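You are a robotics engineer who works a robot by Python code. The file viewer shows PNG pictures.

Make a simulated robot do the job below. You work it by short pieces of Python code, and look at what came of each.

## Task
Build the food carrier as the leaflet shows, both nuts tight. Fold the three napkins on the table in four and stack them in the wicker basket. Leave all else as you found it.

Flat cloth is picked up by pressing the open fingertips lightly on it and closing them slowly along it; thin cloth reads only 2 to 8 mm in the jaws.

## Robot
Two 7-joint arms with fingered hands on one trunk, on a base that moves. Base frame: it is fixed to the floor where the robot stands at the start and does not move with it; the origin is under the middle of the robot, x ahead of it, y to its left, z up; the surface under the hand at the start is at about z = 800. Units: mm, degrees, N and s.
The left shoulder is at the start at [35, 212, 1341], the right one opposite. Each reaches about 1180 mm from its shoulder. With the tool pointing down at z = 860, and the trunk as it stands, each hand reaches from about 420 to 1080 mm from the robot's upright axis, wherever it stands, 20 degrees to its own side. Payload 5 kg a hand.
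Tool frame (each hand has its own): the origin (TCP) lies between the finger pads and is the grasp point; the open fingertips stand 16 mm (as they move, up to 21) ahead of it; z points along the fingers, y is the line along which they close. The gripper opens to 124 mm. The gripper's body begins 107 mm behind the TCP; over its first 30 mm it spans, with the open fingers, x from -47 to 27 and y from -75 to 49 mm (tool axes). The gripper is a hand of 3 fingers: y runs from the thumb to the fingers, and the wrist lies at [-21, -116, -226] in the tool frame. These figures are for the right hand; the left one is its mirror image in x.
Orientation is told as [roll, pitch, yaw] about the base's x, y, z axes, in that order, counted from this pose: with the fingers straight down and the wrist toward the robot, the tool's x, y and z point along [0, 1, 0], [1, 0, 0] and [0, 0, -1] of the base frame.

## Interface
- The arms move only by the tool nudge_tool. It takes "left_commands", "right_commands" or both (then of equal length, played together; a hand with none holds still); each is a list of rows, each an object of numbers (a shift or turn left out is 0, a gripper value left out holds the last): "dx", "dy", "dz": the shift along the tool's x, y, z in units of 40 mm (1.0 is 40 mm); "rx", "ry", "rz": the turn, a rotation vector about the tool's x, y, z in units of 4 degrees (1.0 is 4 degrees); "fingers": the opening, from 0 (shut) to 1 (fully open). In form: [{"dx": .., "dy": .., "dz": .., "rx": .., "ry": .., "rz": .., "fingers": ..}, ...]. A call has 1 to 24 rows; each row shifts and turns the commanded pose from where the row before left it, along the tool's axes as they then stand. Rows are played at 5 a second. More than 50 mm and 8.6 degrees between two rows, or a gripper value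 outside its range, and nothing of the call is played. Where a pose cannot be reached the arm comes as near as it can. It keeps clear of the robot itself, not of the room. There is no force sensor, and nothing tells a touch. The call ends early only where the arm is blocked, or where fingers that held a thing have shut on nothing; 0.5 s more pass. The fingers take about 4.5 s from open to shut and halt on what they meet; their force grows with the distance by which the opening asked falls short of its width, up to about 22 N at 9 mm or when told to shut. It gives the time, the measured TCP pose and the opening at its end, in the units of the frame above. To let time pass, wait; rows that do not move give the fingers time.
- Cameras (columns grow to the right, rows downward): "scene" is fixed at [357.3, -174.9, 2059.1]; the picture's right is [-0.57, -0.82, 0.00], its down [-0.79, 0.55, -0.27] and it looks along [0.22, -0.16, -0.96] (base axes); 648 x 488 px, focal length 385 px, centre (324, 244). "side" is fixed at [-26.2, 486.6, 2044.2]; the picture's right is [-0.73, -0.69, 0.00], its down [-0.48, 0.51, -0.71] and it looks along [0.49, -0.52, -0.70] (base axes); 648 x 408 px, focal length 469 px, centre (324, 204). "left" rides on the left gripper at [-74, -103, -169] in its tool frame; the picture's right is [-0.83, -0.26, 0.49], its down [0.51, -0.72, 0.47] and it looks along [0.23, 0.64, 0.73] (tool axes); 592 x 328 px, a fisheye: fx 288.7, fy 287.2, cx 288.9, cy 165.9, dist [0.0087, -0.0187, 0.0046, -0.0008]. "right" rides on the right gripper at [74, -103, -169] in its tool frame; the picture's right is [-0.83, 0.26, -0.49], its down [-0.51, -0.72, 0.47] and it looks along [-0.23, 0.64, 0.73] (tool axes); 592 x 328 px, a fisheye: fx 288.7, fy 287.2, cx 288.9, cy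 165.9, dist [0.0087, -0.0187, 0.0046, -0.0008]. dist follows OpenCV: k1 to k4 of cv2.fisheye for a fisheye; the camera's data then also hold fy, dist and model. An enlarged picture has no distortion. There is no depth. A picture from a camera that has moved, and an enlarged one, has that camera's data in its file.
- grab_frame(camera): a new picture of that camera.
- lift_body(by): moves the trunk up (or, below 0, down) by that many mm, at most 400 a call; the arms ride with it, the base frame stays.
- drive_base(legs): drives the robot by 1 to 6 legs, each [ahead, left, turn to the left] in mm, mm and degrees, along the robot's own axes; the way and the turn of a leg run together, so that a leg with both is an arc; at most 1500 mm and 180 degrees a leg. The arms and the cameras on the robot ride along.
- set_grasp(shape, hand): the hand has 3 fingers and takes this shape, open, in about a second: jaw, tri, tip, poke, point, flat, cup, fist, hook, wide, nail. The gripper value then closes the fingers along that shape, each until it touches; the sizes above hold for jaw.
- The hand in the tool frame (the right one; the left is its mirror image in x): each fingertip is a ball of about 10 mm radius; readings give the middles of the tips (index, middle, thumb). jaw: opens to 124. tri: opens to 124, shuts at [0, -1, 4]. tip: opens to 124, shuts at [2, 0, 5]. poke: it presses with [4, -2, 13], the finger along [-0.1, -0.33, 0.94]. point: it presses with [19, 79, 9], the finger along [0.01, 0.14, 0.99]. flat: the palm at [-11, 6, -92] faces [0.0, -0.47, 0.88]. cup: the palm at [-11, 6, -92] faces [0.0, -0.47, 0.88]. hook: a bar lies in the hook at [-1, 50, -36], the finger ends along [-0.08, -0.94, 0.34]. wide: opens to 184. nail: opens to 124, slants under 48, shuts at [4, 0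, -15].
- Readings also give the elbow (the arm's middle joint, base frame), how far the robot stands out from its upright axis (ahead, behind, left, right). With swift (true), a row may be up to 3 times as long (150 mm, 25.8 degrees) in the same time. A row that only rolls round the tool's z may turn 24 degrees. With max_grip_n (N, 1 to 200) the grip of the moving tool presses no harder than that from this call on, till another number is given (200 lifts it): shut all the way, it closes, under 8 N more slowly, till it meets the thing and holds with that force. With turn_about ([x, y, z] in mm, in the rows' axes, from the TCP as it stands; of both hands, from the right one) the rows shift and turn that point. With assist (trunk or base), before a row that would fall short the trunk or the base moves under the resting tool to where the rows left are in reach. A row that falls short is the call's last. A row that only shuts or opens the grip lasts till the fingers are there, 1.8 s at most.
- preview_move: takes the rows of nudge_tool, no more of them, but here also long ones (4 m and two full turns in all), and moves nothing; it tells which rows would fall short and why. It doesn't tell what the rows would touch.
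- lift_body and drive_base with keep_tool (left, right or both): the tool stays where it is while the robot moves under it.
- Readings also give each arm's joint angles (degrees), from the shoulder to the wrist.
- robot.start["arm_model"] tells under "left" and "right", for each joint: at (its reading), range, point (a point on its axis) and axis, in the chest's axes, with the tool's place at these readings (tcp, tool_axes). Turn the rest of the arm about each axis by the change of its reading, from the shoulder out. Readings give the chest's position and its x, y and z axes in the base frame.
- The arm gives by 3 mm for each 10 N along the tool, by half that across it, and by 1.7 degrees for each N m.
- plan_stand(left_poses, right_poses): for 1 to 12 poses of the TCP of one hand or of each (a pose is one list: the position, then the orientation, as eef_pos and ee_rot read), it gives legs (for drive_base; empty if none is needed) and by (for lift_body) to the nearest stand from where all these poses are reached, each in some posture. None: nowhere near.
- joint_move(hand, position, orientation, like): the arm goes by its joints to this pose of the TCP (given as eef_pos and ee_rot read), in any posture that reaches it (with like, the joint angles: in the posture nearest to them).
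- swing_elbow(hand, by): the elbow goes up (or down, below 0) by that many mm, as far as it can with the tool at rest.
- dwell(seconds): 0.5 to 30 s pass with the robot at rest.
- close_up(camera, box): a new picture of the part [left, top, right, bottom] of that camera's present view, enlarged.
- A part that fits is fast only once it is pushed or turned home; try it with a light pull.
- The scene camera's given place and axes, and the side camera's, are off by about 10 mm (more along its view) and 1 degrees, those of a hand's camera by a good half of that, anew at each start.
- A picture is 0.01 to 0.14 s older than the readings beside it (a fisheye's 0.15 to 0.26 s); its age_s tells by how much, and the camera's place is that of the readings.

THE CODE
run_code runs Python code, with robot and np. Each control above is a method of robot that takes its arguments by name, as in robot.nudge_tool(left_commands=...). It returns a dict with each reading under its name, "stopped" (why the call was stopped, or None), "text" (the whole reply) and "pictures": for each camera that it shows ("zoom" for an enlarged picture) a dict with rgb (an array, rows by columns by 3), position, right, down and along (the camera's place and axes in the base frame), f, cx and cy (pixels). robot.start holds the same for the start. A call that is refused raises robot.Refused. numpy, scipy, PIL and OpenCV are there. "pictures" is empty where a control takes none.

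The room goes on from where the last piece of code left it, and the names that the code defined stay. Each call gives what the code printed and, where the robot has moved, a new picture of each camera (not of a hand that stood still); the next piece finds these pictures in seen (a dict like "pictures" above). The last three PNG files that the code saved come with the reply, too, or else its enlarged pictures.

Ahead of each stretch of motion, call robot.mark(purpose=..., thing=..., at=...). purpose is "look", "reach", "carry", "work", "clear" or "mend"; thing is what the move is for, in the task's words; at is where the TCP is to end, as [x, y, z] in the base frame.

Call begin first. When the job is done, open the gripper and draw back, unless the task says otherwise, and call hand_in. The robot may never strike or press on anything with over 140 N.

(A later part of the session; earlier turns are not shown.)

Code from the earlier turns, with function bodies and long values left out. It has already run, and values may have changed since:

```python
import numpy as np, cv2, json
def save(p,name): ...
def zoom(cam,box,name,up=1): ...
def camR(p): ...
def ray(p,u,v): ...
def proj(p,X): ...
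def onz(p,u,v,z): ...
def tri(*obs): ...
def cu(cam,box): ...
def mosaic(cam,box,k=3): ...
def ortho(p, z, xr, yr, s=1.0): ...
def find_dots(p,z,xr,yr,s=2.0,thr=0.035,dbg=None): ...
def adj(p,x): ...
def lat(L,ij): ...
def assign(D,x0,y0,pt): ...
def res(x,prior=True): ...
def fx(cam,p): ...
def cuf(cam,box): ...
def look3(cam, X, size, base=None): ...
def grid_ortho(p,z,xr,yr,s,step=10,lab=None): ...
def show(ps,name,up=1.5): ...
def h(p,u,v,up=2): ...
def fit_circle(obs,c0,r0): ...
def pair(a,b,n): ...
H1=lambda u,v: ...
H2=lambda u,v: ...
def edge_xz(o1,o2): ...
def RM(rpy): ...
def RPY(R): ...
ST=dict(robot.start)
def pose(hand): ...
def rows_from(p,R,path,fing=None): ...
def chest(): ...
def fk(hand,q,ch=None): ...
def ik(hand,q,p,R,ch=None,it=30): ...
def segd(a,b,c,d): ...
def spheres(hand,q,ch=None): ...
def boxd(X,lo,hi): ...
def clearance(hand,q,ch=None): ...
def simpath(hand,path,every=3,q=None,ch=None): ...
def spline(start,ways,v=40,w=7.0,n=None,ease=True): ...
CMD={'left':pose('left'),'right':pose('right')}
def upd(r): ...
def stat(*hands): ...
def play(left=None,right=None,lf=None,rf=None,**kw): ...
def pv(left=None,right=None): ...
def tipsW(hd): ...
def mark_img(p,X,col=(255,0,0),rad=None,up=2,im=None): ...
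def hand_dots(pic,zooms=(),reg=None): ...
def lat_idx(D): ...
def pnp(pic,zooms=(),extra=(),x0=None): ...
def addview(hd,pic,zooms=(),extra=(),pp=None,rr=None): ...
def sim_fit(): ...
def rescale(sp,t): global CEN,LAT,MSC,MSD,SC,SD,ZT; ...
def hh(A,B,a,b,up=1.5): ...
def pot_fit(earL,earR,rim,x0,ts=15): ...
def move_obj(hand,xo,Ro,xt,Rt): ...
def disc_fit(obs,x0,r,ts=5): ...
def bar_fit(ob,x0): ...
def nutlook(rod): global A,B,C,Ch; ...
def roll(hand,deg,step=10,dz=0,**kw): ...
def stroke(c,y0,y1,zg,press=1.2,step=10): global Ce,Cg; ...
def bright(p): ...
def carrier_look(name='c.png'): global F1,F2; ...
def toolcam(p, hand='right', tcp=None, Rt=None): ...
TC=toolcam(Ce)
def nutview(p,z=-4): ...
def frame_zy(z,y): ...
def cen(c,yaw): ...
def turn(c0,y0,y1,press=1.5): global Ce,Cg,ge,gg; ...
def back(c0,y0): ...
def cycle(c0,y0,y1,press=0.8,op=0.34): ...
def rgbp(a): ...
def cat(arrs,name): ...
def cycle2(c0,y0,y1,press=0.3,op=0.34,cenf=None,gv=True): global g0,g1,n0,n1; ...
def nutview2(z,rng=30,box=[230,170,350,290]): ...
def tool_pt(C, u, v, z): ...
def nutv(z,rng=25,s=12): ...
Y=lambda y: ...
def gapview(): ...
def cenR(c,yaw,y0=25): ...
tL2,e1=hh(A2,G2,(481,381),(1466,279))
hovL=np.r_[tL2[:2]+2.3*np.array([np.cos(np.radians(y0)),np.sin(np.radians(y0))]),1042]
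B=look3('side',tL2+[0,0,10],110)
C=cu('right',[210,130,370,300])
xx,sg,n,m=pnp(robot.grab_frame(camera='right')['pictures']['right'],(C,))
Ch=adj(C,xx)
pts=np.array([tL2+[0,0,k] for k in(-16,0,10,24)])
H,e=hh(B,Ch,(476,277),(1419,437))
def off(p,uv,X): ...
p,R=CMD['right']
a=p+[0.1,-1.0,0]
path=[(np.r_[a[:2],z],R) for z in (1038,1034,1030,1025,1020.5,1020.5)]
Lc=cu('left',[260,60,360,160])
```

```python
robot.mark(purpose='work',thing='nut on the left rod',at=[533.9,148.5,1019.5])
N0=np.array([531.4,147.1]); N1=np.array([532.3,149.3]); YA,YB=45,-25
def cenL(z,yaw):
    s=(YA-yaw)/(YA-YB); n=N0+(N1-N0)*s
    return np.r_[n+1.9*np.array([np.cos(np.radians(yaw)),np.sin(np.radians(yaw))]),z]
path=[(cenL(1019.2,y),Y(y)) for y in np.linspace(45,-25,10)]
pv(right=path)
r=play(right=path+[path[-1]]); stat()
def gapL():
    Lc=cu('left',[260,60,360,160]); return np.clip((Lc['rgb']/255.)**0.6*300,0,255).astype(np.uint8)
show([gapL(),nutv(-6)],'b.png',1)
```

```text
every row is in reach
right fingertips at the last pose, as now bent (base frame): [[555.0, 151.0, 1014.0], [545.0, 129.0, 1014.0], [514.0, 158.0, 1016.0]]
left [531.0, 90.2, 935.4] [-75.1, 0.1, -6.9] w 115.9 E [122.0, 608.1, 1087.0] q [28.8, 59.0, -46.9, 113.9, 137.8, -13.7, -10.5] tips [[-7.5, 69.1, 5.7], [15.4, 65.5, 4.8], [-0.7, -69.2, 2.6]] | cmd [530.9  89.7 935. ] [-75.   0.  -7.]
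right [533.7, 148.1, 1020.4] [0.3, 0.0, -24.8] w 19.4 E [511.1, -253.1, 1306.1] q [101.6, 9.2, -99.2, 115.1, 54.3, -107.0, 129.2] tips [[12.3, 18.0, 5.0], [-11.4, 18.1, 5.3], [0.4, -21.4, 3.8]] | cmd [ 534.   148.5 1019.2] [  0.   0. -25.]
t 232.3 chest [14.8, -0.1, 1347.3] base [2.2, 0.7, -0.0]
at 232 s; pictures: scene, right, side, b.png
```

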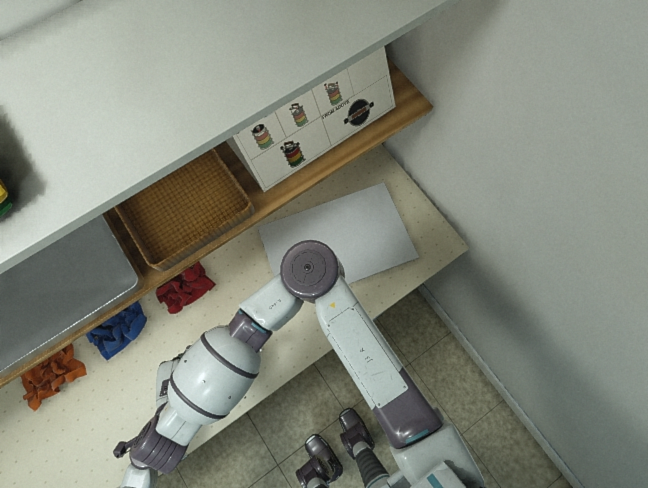

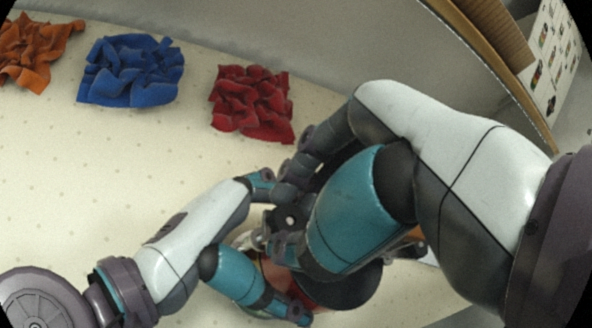

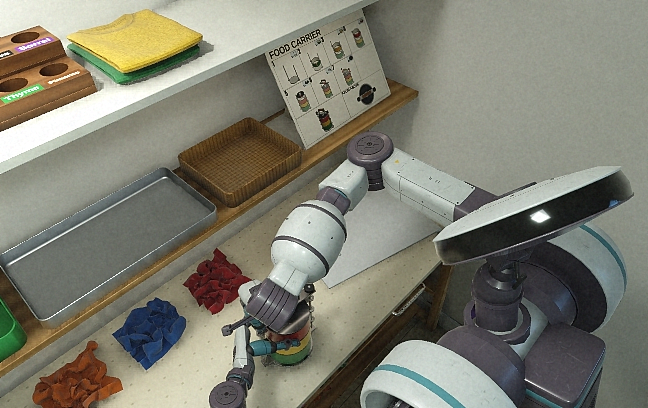

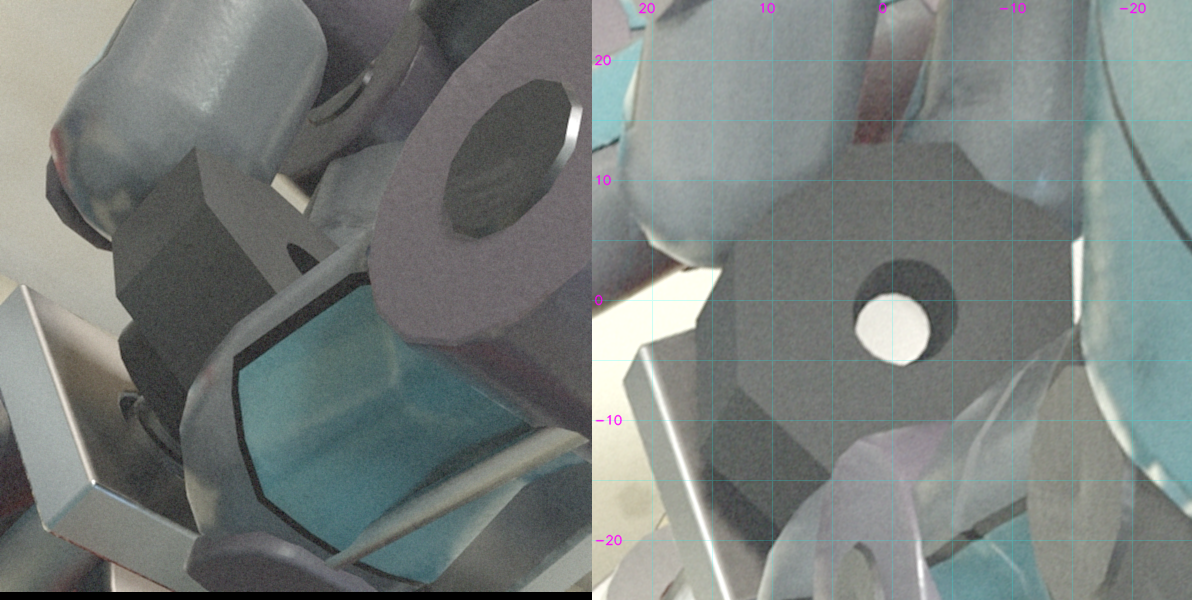

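```python
def strokeL(z,ya=46,yb=-34,press=0.5,op=0.33):
    p,R=CMD['right']; yc=RPY(R)[2]
    path=[(p,R),(cenL(z,yc+8),Y(yc+8))]; f=[op,None]
    # pure rolls back
    m=cenL(z,yc+8)
    for y in np.linspace(yc+8,ya-8,4)[1:]: path.append((m,Y(y))); f.append(None)
    a=cenL(z,ya); path+=[(a,Y(ya)),(a,Y(ya))]; f+=[None,0.0]
    for y in np.linspace(ya,yb,int(np.ceil(abs(yb-ya)/8.4))+1)[1:]: path.append((cenL(z-press,y),Y(y))); f.append(None)
    r=play(right=path,rf=f,max_grip_n=200)
    print(ST['right_eef_pos'],ST['right_ee_rot'],ST['right_width'],ST['right_fingertips'],'q6',ST['right_joint angles'][5],'L',ST['left_eef_pos'],ST['left_width'],ST['clock'],r['stopped'])
    return r
pv(right=[(cenL(1019.5,-34),Y(-34))])
strokeL(1020.2)
show([gapL(),nutv(-4.5)],'b.png',1)
```

```text
every row is in reach
right fingertips at the last pose, as now bent (base frame): [[555.0, 148.0, 1014.0], [542.0, 128.0, 1014.0], [515.0, 160.0, 1016.0]]
[534.0, 148.3, 1019.0] [0.2, 0.0, -33.8] 20.7 [[13.8, 18.0, 5.0], [-11.7, 19.4, 5.1], [0.4, -21.4, 3.8]] q6 -106.2 L [531.0, 90.0, 935.1] 115.9 238.7 None
at 239 s; pictures: scene, right, side, b.png
```

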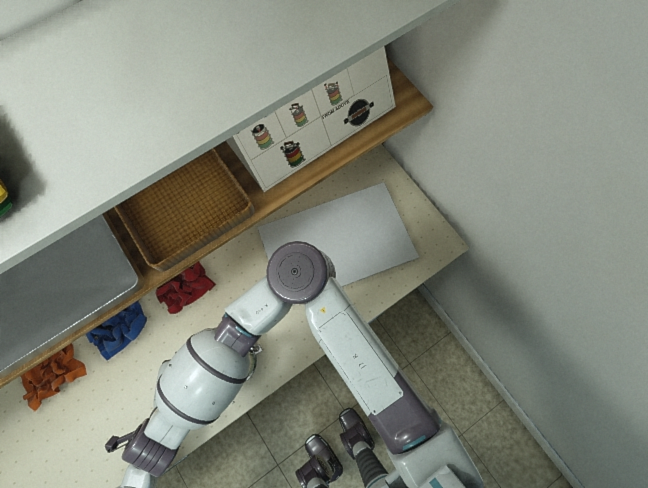

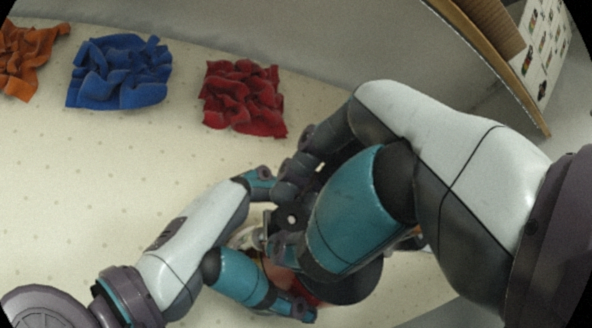

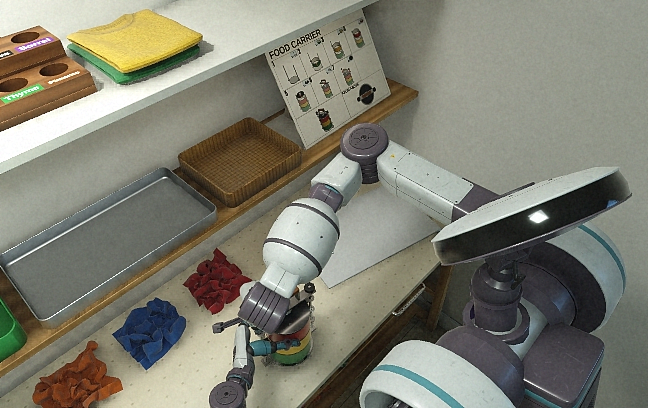

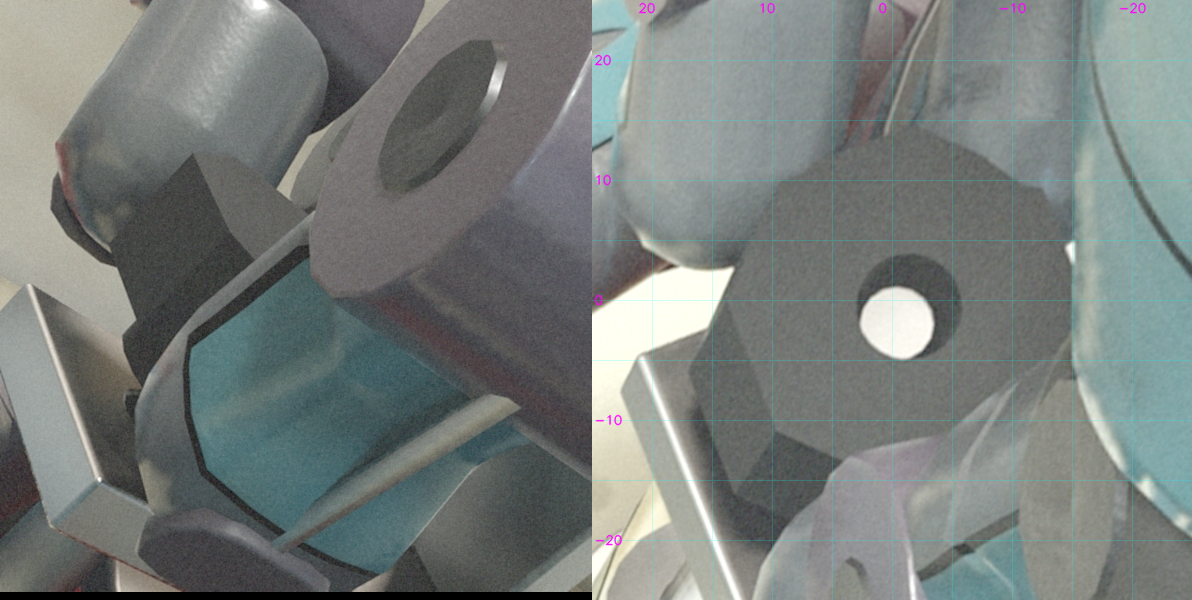

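```python
def tipspot(z=-4.5):
    p=cu('right',[240,170,340,270]); q=dict(TC); q['rgb']=p['rgb']
    for k in('f','cx','cy'): q[k]=p[k]
    im=ortho(q,z,(-9,9),(-9,9),10).astype(float).mean(2)
    th=(im.max()+np.median(im))/2; n,lab,st_,ce=cv2.connectedComponentsWithStats((im>th).astype(np.uint8))
    i=1+np.argmax(st_[1:,4]); return np.array([9-ce[i][0]/10,9-ce[i][1]/10]).round(1),st_[i,4]
print(tipspot())
NS=2; VIEWS=[]
def runL(n,z):
    global NS
    for k in range(n):
        r=strokeL(z,46,-36); NS+=1
        t=tipspot(); print('  stroke',NS,'tip',t)
        VIEWS.append(nutv(-5,18,8))
        ye=ST['right_ee_rot'][2]+36; tx=ST['right_fingertips'][2][0]
        if r['stopped'] or ye>0.55 or abs(tx)>2 or ST['right_width']<17.5 or np.abs(t[0]-[0,-2]).max()>3: print('STOP'); break
runL(6,1020.2)
cat(VIEWS[-6:],'a.png'); show([gapL()],'b.png',1)
```

```text
(array([-0.4, -1.9]), np.int32(2679))
[534.3, 148.1, 1018.6] [0.3, -0.1, -36.0] 19.4 [[12.8, 17.1, 4.4], [-11.8, 20.5, 4.9], [0.6, -19.8, 3.3]] q6 -104.4 L [531.3, 90.1, 934.9] 115.9 245.2 None
  stroke 3 tip (array([-1.1, -1.2]), np.int32(2764))
[534.2, 148.3, 1018.6] [0.2, 0.0, -36.2] 19.4 [[12.6, 17.6, 4.9], [-12.4, 19.8, 4.5], [0.6, -19.8, 3.3]] q6 -105.0 L [531.2, 89.9, 935.1] 115.9 251.8 None
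  stroke 4 tip (array([-1.7, -0.8]), np.int32(2800))
[534.2, 147.5, 1018.6] [0.3, 0.0, -36.0] 19.0 [[12.1, 16.0, 4.3], [-11.9, 19.1, 5.4], [1.0, -20.6, 2.3]] q6 -105.2 L [531.3, 89.8, 935.1] 115.9 258.2 None
  stroke 5 tip (array([-2. , -2.2]), np.int32(2806))
[533.7, 147.3, 1019.3] [0.2, -0.2, -36.0] 17.0 [[12.6, 16.0, 4.4], [-10.8, 18.5, 5.8], [0.7, -22.3, 3.1]] q6 -105.9 L [531.1, 89.8, 935.4] 116.6 264.7 None
  stroke 6 tip (array([-1.3, -2.9]), np.int32(2764))
STOP
at 265 s; pictures: scene, right, side, a.png, b.png
```

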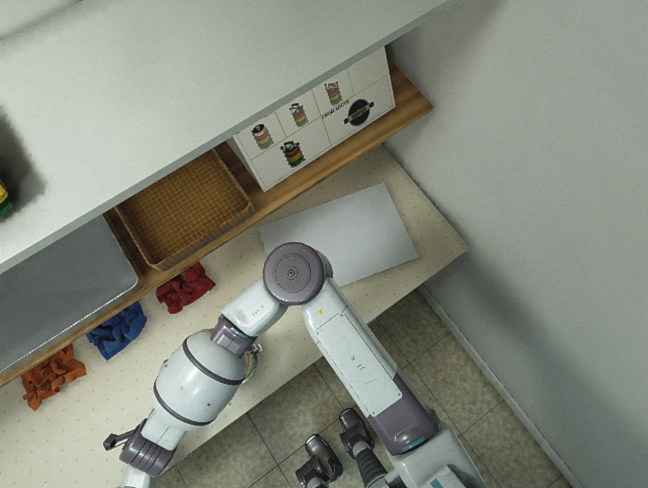

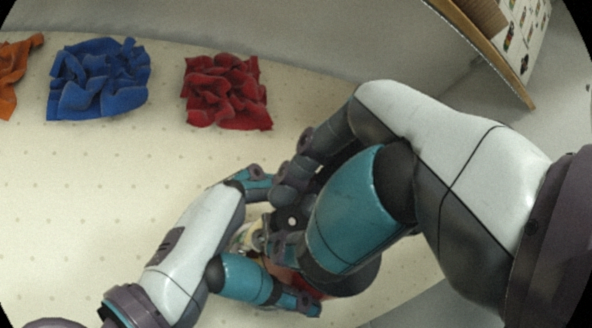

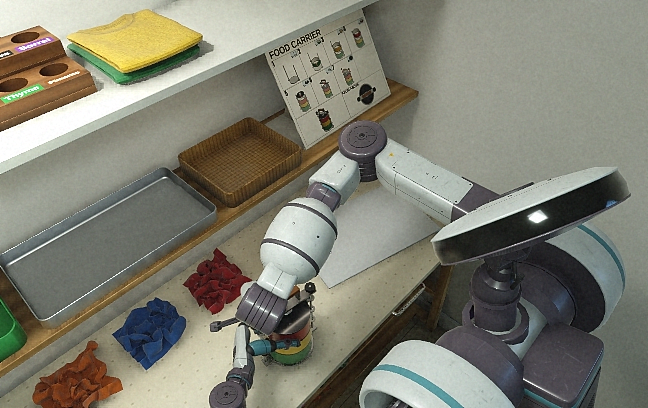

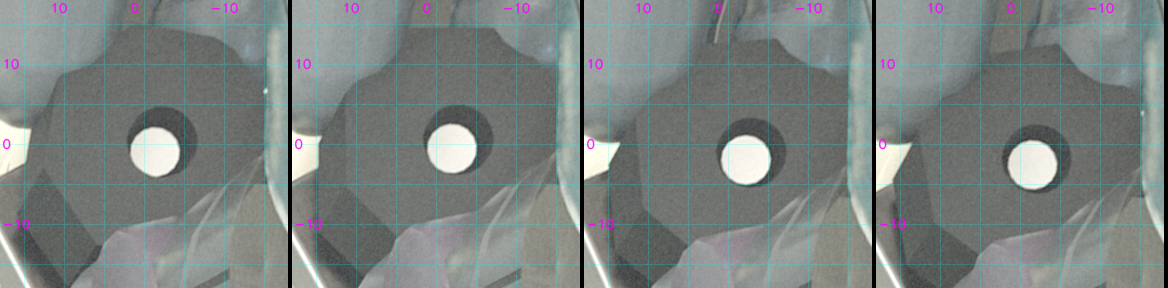

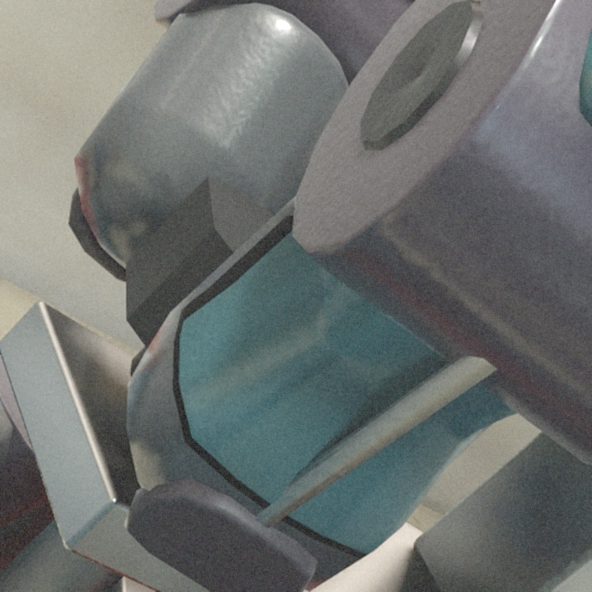

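```python
N0=np.array([530.2,146.4]); N1=np.array([531.3,147.3])
def runL(n,z):
    global NS
    for k in range(n):
        r=strokeL(z,46,-36); NS+=1
        t=tipspot(-7); P,R=pose('right'); w=P+R@np.array([t[0][1],t[0][0],0])[[1,0,2]]
        print('  stroke',NS,'tip',t,'told rod',w[:2].round(1))
        VIEWS.append(nutv(-6,18,8))
        ye=ST['right_ee_rot'][2]+36; tx=ST['right_fingertips'][2][0]
        if r['stopped'] or ye>0.55 or abs(tx)>2.2 or ST['right_width']<15.5 or np.abs(t[0]-[0,-1.5]).max()>3: print('STOP'); break
runL(5,1020.2)
cat(VIEWS[-5:],'a.png'); show([gapL()],'b.png',1)
```

```text
[532.8, 146.8, 1019.0] [0.0, -0.3, -36.2] 18.4 [[12.6, 16.0, 4.4], [-11.9, 18.5, 5.3], [0.8, -21.8, 3.0]] q6 -106.5 L [530.9, 90.2, 935.0] 117.3 270.9 None
  stroke 7 tip (array([-3.5, -1. ]), np.int32(2889)) told rod [529.9 144.6]
STOP
at 271 s; pictures: scene, side, a.png, b.png
```

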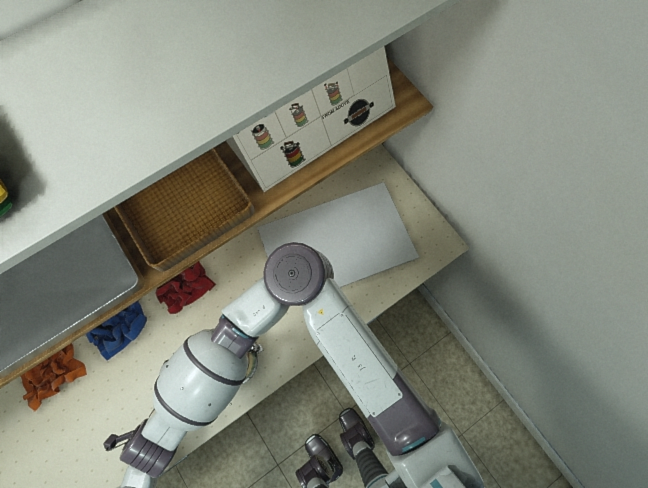

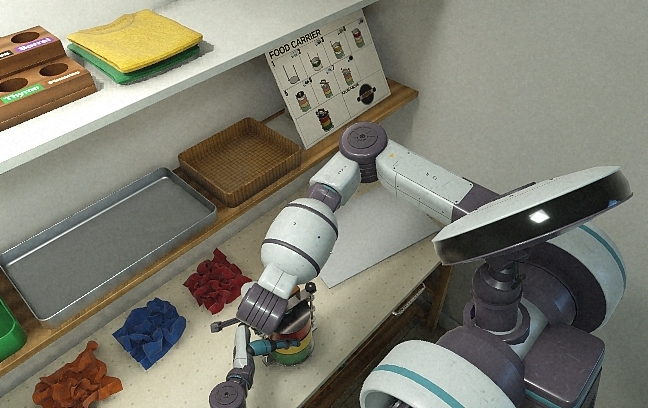

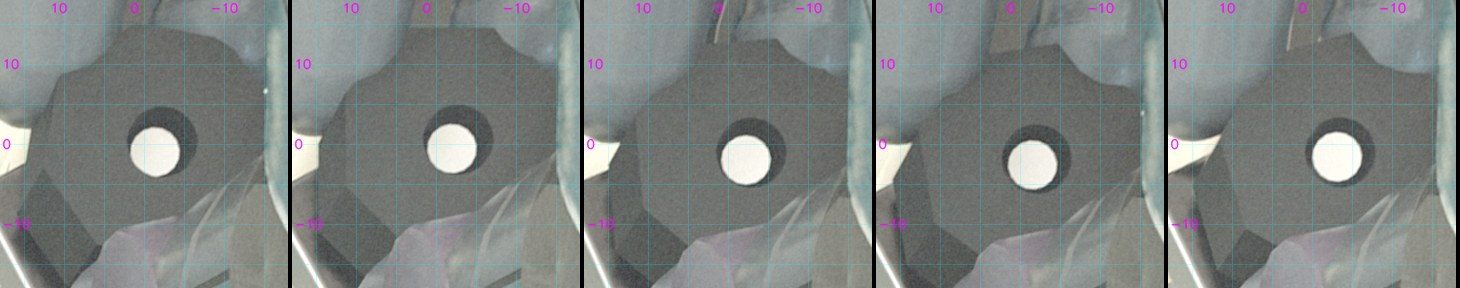

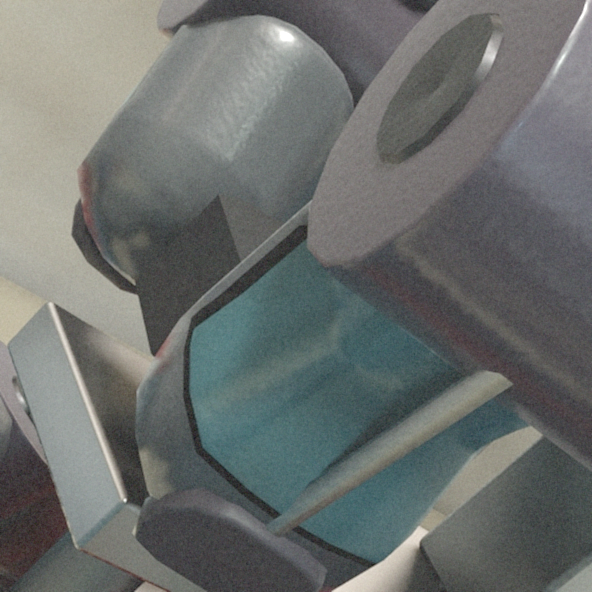

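```python
def rodtold():
    P,R=pose('right'); t=tipspot(-(P[2]-1014.7))[0]; return t,(P+R@np.array([t[0],t[1],0]))[:2]
def recentre(g=0.5):
    global N0,N1
    t,w=rodtold(); d=w-(N0+(N1-N0)*(YA+36)/(YA-YB)); N0=N0+g*d; N1=N1+g*d; print('  tip',t,'told rod',w.round(1),'d',d.round(1)); return t,d
recentre()
def runL(n,z):
    global NS
    for k in range(n):
        r=strokeL(z,46,-36); NS+=1
        print('  stroke',NS); t,d=recentre()
        VIEWS.append(nutv(-5,18,8))
        ye=ST['right_ee_rot'][2]+36; tx=ST['right_fingertips'][2][0]
        if r['stopped'] or ye>0.55 or abs(tx)>2.2 or ST['right_width']<15.5 or np.abs(d).max()>4: print('STOP'); break
runL(4,1020.2)
cat(VIEWS[-5:],'a.png'); G=look3('side',[519,-17,1005],110); show([gapL(),G],'b.png',1)
```

```text
tip [-2.3 -2.6] told rod [529.3 146.5] d [-2.1 -1. ]
[532.2, 145.3, 1019.0] [0.2, -0.3, -36.0] 19.0 [[13.0, 15.9, 5.3], [-12.8, 18.7, 5.1], [1.3, -21.5, 3.6]] q6 -105.2 L [530.5, 88.9, 934.9] 116.6 277.6 None
  stroke 8
  tip [-2.8 -2.6] told rod [528.5 144.6] d [-2.  -2.4]
[531.3, 145.4, 1019.0] [0.4, 0.1, -36.0] 17.7 [[12.0, 17.4, 5.0], [-11.9, 21.1, 5.2], [1.7, -19.1, 3.2]] q6 -105.4 L [530.3, 88.5, 935.0] 116.6 284.0 None
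  stroke 9
  tip [-2.5 -1.1] told rod [528.9 144. ] d [-0.5 -1.7]
[531.0, 144.6, 1019.0] [0.4, 0.0, -36.0] 20.1 [[12.9, 16.1, 5.0], [-11.8, 22.3, 4.6], [0.2, -19.2, 3.2]] q6 -105.7 L [530.7, 88.8, 935.2] 116.3 291.1 None
  stroke 10
  tip [-2.9 -0.3] told rod [529.1 142.4] d [-0.1 -2.5]
[530.7, 142.9, 1019.7] [0.4, -0.2, -36.3] 19.7 [[12.9, 16.1, 5.0], [-13.0, 22.5, 3.4], [0.2, -19.2, 3.2]] q6 -106.4 L [530.3, 88.4, 935.2] 115.3 298.4 None
  stroke 11
  tip [-2.7  0.2] told rod [529.3 140.6] d [ 0.1 -3.1]
at 298 s; pictures: scene, right, side, a.png, b.png
```

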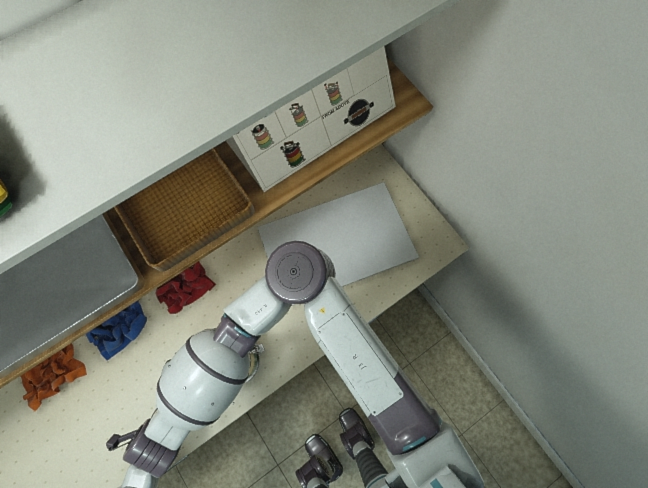

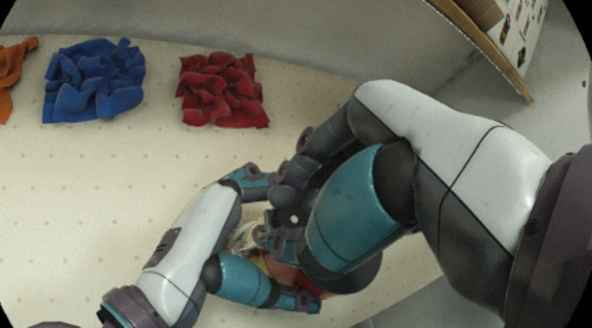

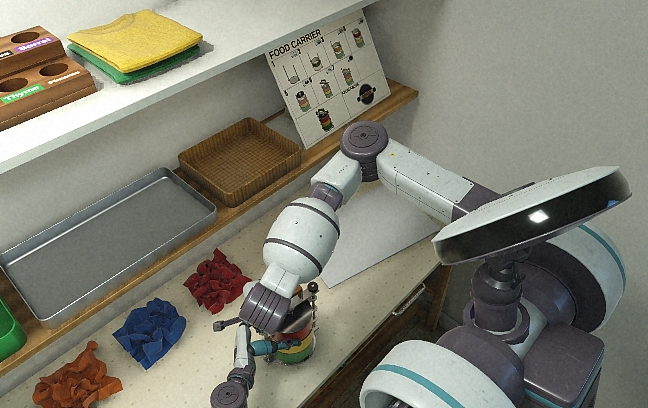

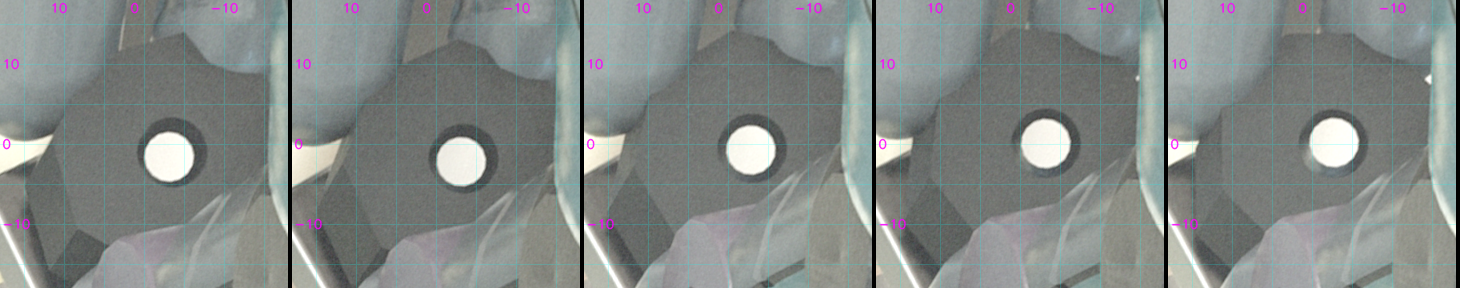

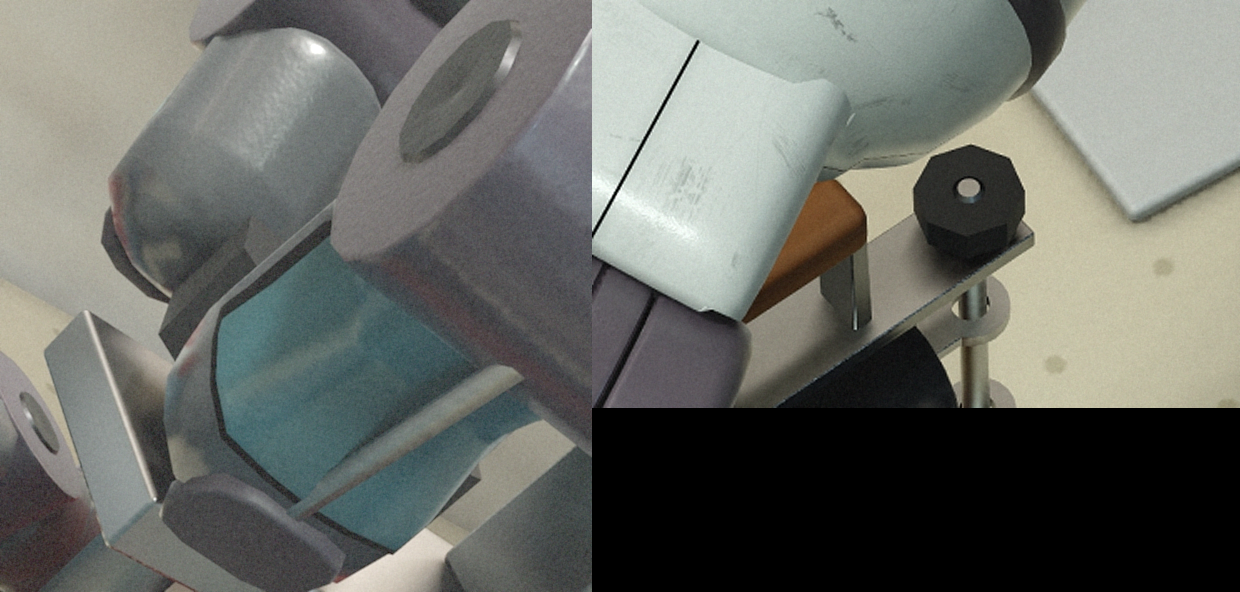

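```python
N0=N0+[0,1.8]; N1=N1+[0,1.8]
def runL(n,z):
    global NS
    for k in range(n):
        r=strokeL(z,46,-36); NS+=1
        t,w=rodtold(); print('  stroke',NS,t,w.round(1),'cmd',CMD['right'][0].round(1))
        VIEWS.append(nutv(-6,18,8))
        ye=ST['right_ee_rot'][2]+36; tx=ST['right_fingertips'][2][0]
        if r['stopped'] or ye>0.45 or abs(tx)>2.2 or ST['right_width']<15.5 or np.abs(t-[-2,-1]).max()>3: print('STOP'); break
runL(3,1020.0)
cat(VIEWS[-5:],'a.png'); G=look3('side',[519,-17,1005],110); show([gapL(),G],'b.png',1)
```

```text
[532.4, 144.6, 1019.6] [0.6, -0.2, -36.1] 16.7 [[12.6, 10.3, 3.7], [-12.3, 24.3, 4.2], [0.6, -16.1, 1.4]] q6 -105.3 L [529.3, 90.0, 935.2] 113.9 305.2 None
  stroke 12 [-6.8  2. ] [530.  137.9] cmd [ 530.7  142.8 1019.5]
STOP
at 305 s; pictures: scene, right, side, a.png, b.png
```

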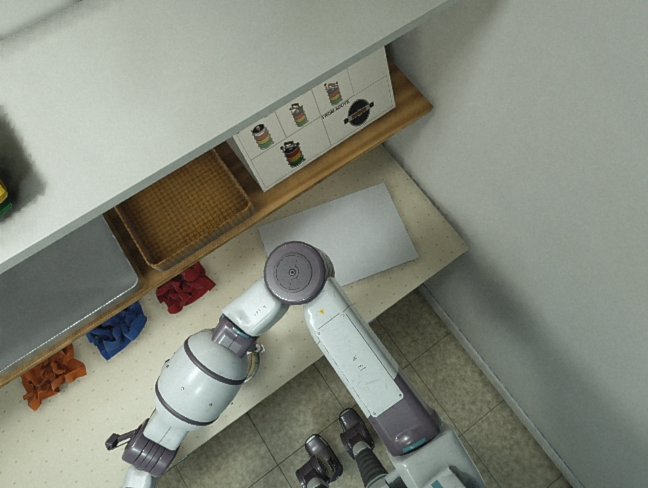

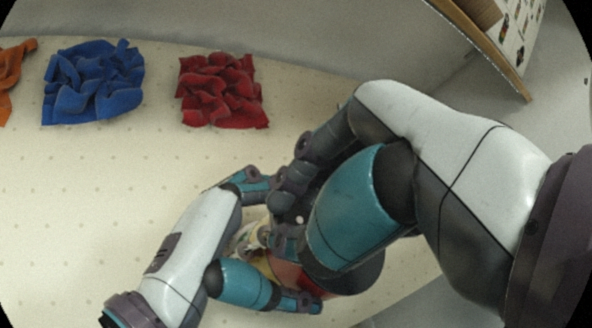

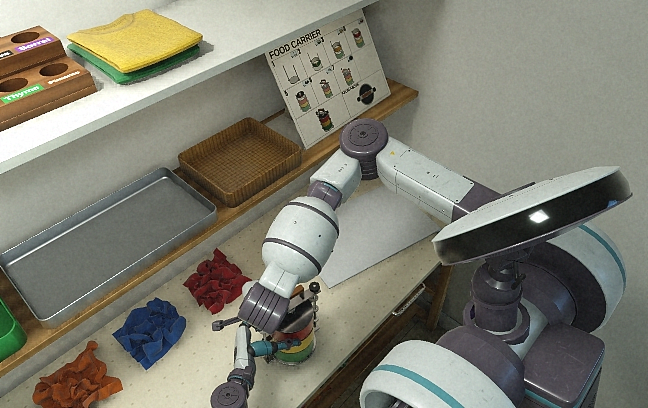

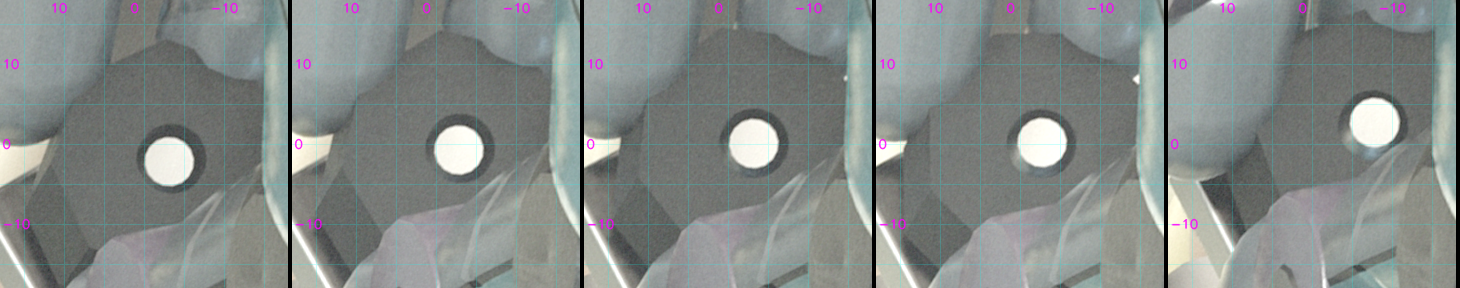

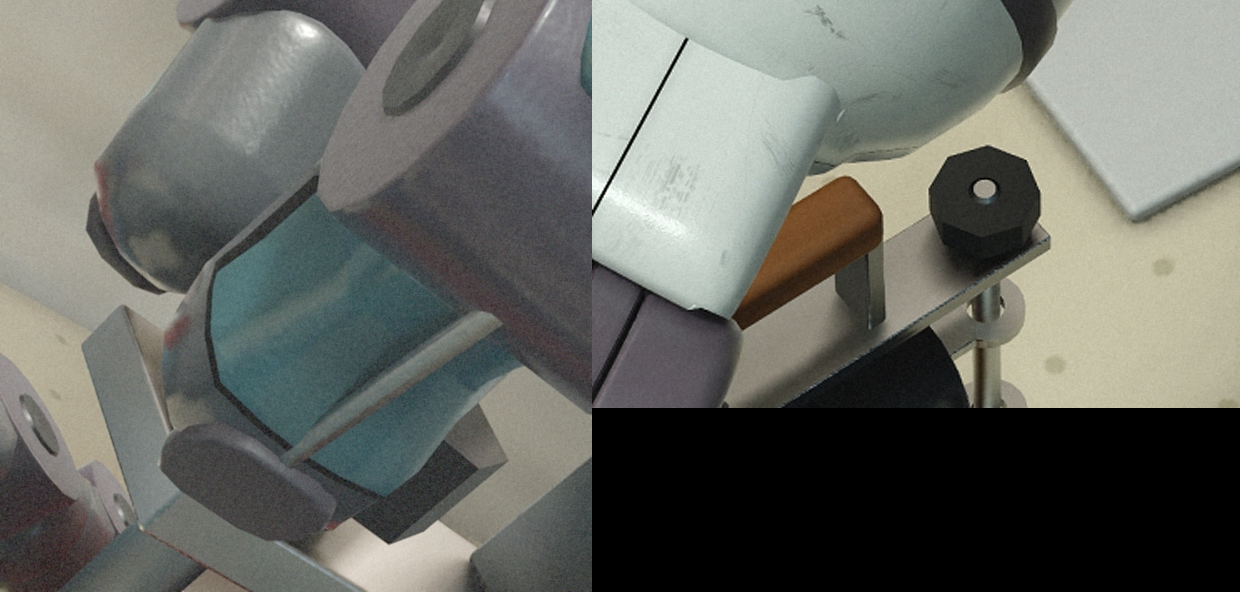

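```python
print('right rod',onz(G,985-592,189,1013))
t,w=rodtold(); d=w-(N0+(N1-N0)*(YA+36)/(YA-YB))+[1.2,1.3]; print(d)
N0=N0+d; N1=N1+d
def backL(z,ya=46,op=0.34):
    p,R=CMD['right']; yc=RPY(R)[2]
    path=[(p,R),(cenL(z,yc+8),Y(yc+8))]; f=[op,None]
    m=cenL(z,yc+8)
    for y in np.linspace(yc+8,ya-8,4)[1:]: path.append((m,Y(y))); f.append(None)
    a=cenL(z,ya); path+=[(a,Y(ya))]; f+=[None]
    r=play(right=path,rf=f); 
    t,w=rodtold(); print('open at',ST['right_eef_pos'],ST['right_ee_rot'],'cmd',a.round(1),'tip',t,'told rod',w.round(1),'N0',N0.round(1))
    return t,w
t,w=backL(1019.8,44)
G2=look3('side',[530,140,1005],110)
show([gapL(),nutv(-6)],'b.png',1); show([G2],'a.png',1)
```

```text
right rod [ 504.76  -29.21 1013.  ]
[ 2.02 -4.71]
open at [529.8, 138.7, 1019.6] [-0.2, -0.1, 44.3] cmd [ 531.3  139.5 1019.8] tip [ 8.8 -8.6] told rod [517.5 139. ] N0 [529.9 138.2]
at 308 s; pictures: scene, right, side, b.png, a.png
```

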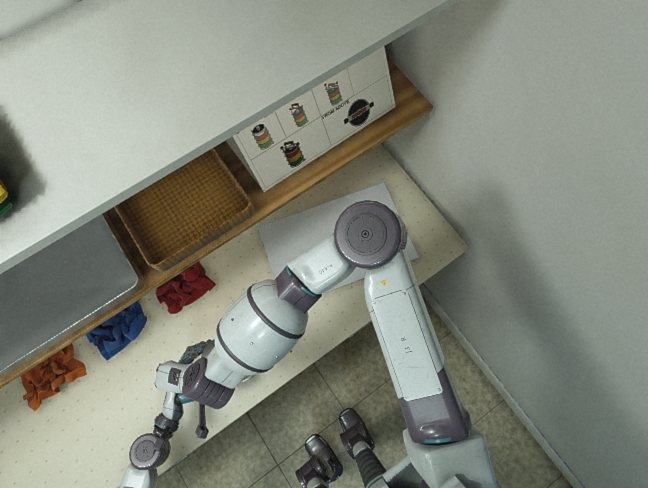

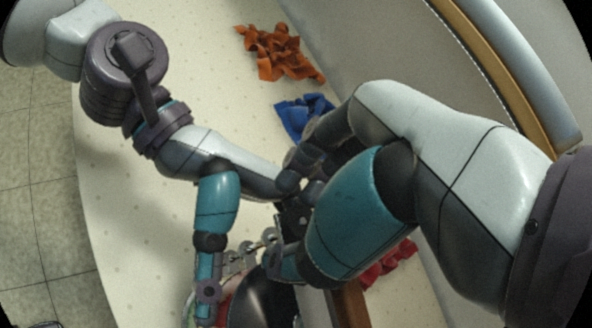

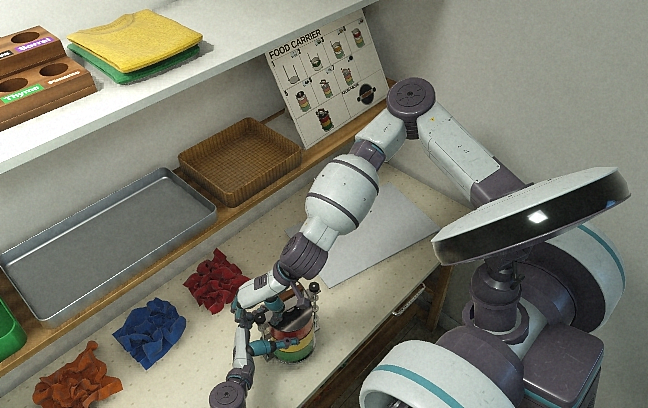

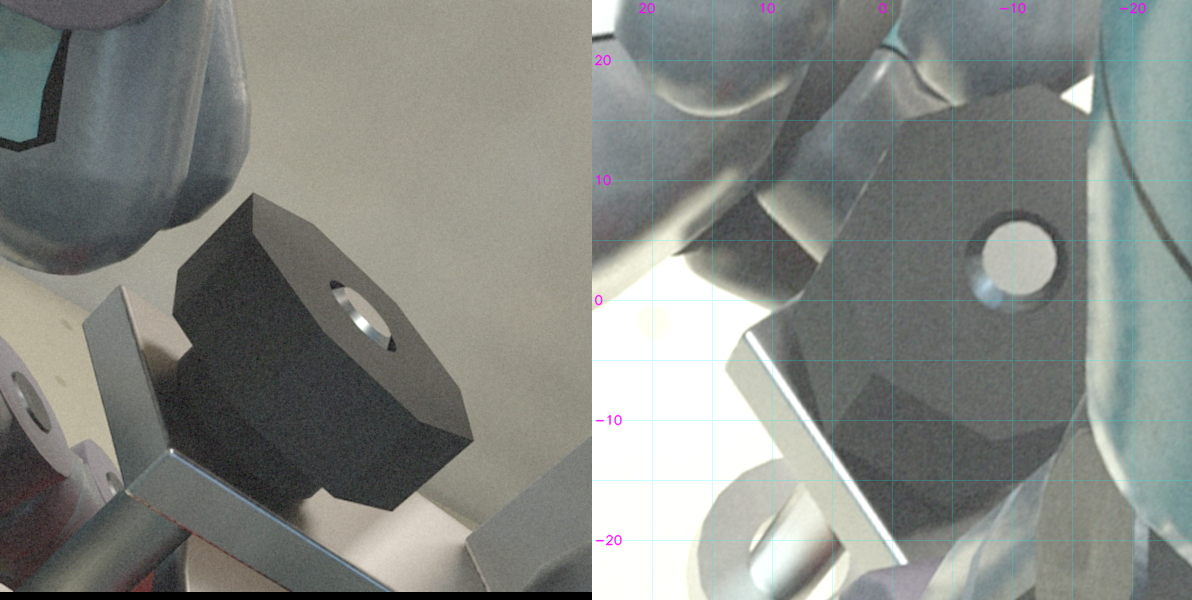

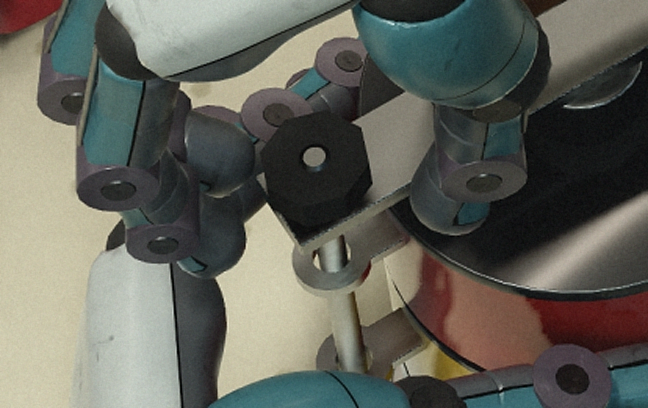

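```python
G=look3('side',[505,-30,1005],110); A1=look3('scene',[505,-30,1005],110); F2=look3('side',[520,60,960],300)
print('left rod',onz(G2,314,156,1013))
show([G,F2],'a.png',1.4); stat(); print(tipsW('left'))
ims=[cu('left',[275,105,335,165])['rgb'].astype(float) for k in range(4)]
m=np.mean(ims,0); cat([np.clip((m/255.)**0.5*255*1.45,0,255).astype(np.uint8),np.clip((m-8)*6,0,255).astype(np.uint8)],'b.png')
```

```text
left rod [ 538.95  134.82 1013.  ]
left [531.0, 90.7, 935.1] [-75.0, 0.4, -6.8] w 114.9 E [123.0, 610.9, 1088.9] q [29.5, 59.5, -47.4, 114.3, 137.7, -13.3, -9.9] tips [[-8.8, 65.7, 5.1], [15.9, 62.9, 6.6], [0.2, -64.0, 5.4]] | cmd [530.9  89.7 935. ] [-75.   0.  -7.]
right [529.8, 138.7, 1019.6] [-0.2, -0.1, 44.3] w 43.5 E [483.9, -363.9, 1418.1] q [117.2, 22.5, -115.0, 122.7, 49.0, -50.5, 75.1] tips [[13.1, 30.7, 4.1], [-12.7, 30.9, 5.1], [-0.4, -32.4, 4.3]] | cmd [ 531.3  139.5 1019.8] [ 0.  0. 44.]
t 308.2 chest [16.1, 0.4, 1345.8] base [2.2, 0.7, -0.0]
[[595.43  75.76 941.82]
 [593.07  81.02 917.59]
 [466.83  93.15 933.96]]
at 308 s; pictures: a.png, b.png
```

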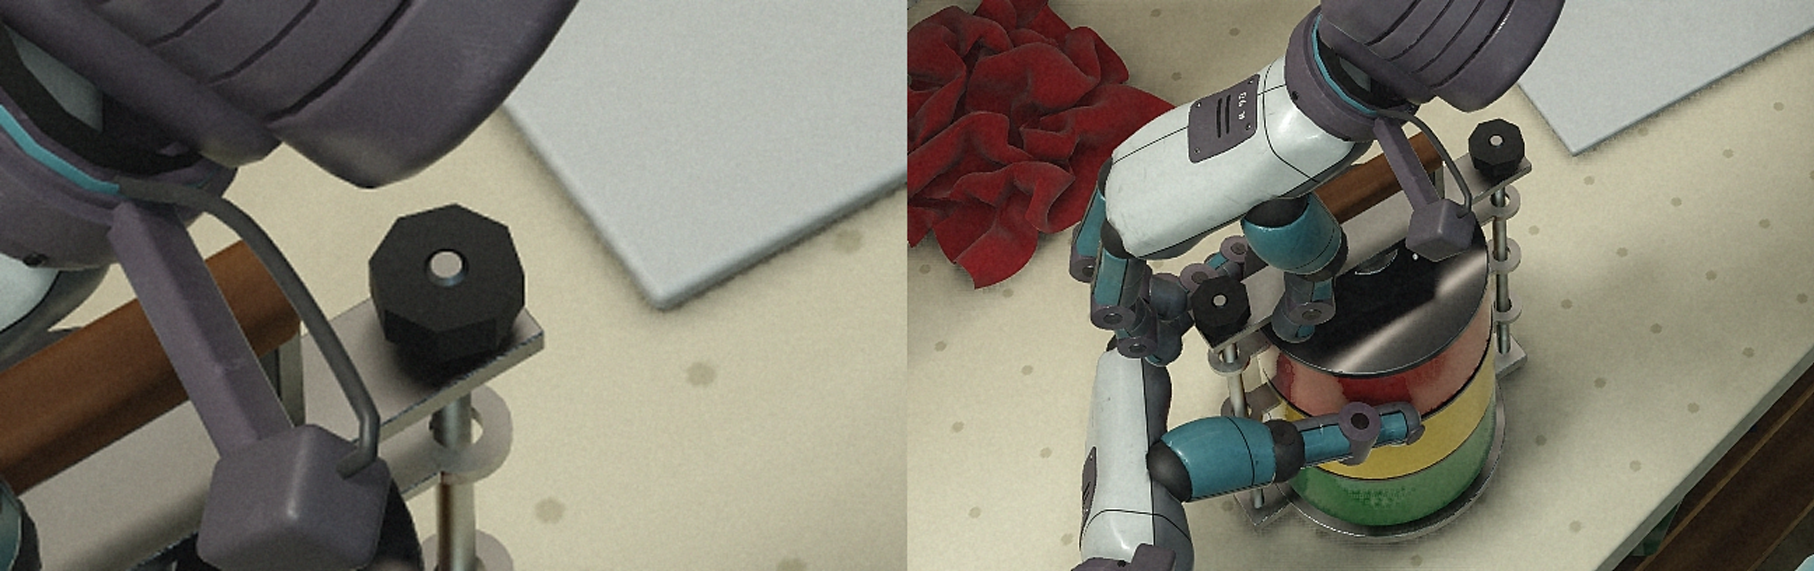

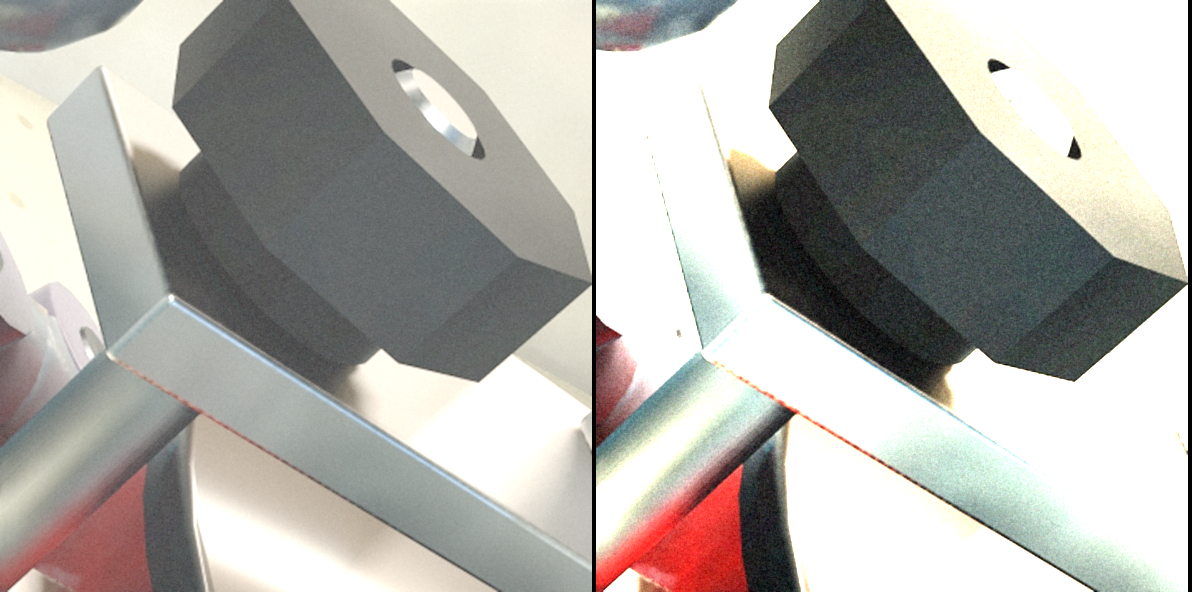

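```python
def tipspot(z=-4.5,rg=14):
    p=cu('right',[240,170,340,270]); q=dict(TC); q['rgb']=p['rgb']
    for k in('f','cx','cy'): q[k]=p[k]
    im=ortho(q,z,(-rg,rg),(-rg,rg),10).astype(float).mean(2)
    k=np.zeros((91,91),np.float32); yy,xx_=np.mgrid[-45:46,-45:46]; rr=np.hypot(xx_,yy)
    k[rr<29]=1/(rr<29).sum(); ring=(rr>35)&(rr<45); k[ring]=-1/ring.sum()
    s=cv2.filter2D(im.astype(np.float32),-1,k,borderType=cv2.BORDER_REPLICATE); i,j=np.unravel_index(np.argmax(s),s.shape)
    return np.array([rg-j/10,rg-i/10]).round(1),s.max()
print(rodtold())
a=np.array([538.0,135.5,1019.6])
r=play(right=[((CMD['right'][0]+a)/2,Y(38)),(a,Y(33)),(a,Y(33))]); stat(); print(rodtold())
show([gapL(),nutv(-5)],'b.png',1)
```

```text
(array([14. , -2.4]), array([518.3 , 147.04]))
left [531.3, 90.7, 935.1] [-75.0, 0.4, -6.9] w 114.2 E [123.0, 609.9, 1087.9] q [29.4, 59.5, -47.3, 114.3, 137.7, -13.4, -10.0] tips [[-8.2, 66.2, 5.0], [15.9, 62.9, 6.6], [0.3, -64.6, 5.2]] | cmd [530.9  89.7 935. ] [-75.   0.  -7.]
right [536.6, 134.6, 1019.2] [0.2, -0.1, 33.1] w 43.5 E [487.0, -357.0, 1410.1] q [116.0, 21.6, -113.6, 123.2, 47.2, -58.8, 85.7] tips [[13.1, 30.7, 4.1], [-12.7, 30.9, 5.1], [-0.4, -32.4, 4.3]] | cmd [ 538.   135.5 1019.6] [ 0.  0. 33.]
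t 309.2 chest [16.3, 0.2, 1345.7] base [2.2, 0.7, -0.0]
(array([-1.9,  1.2]), array([538.64, 133.66]))
at 309 s; pictures: scene, right, side, b.png
```

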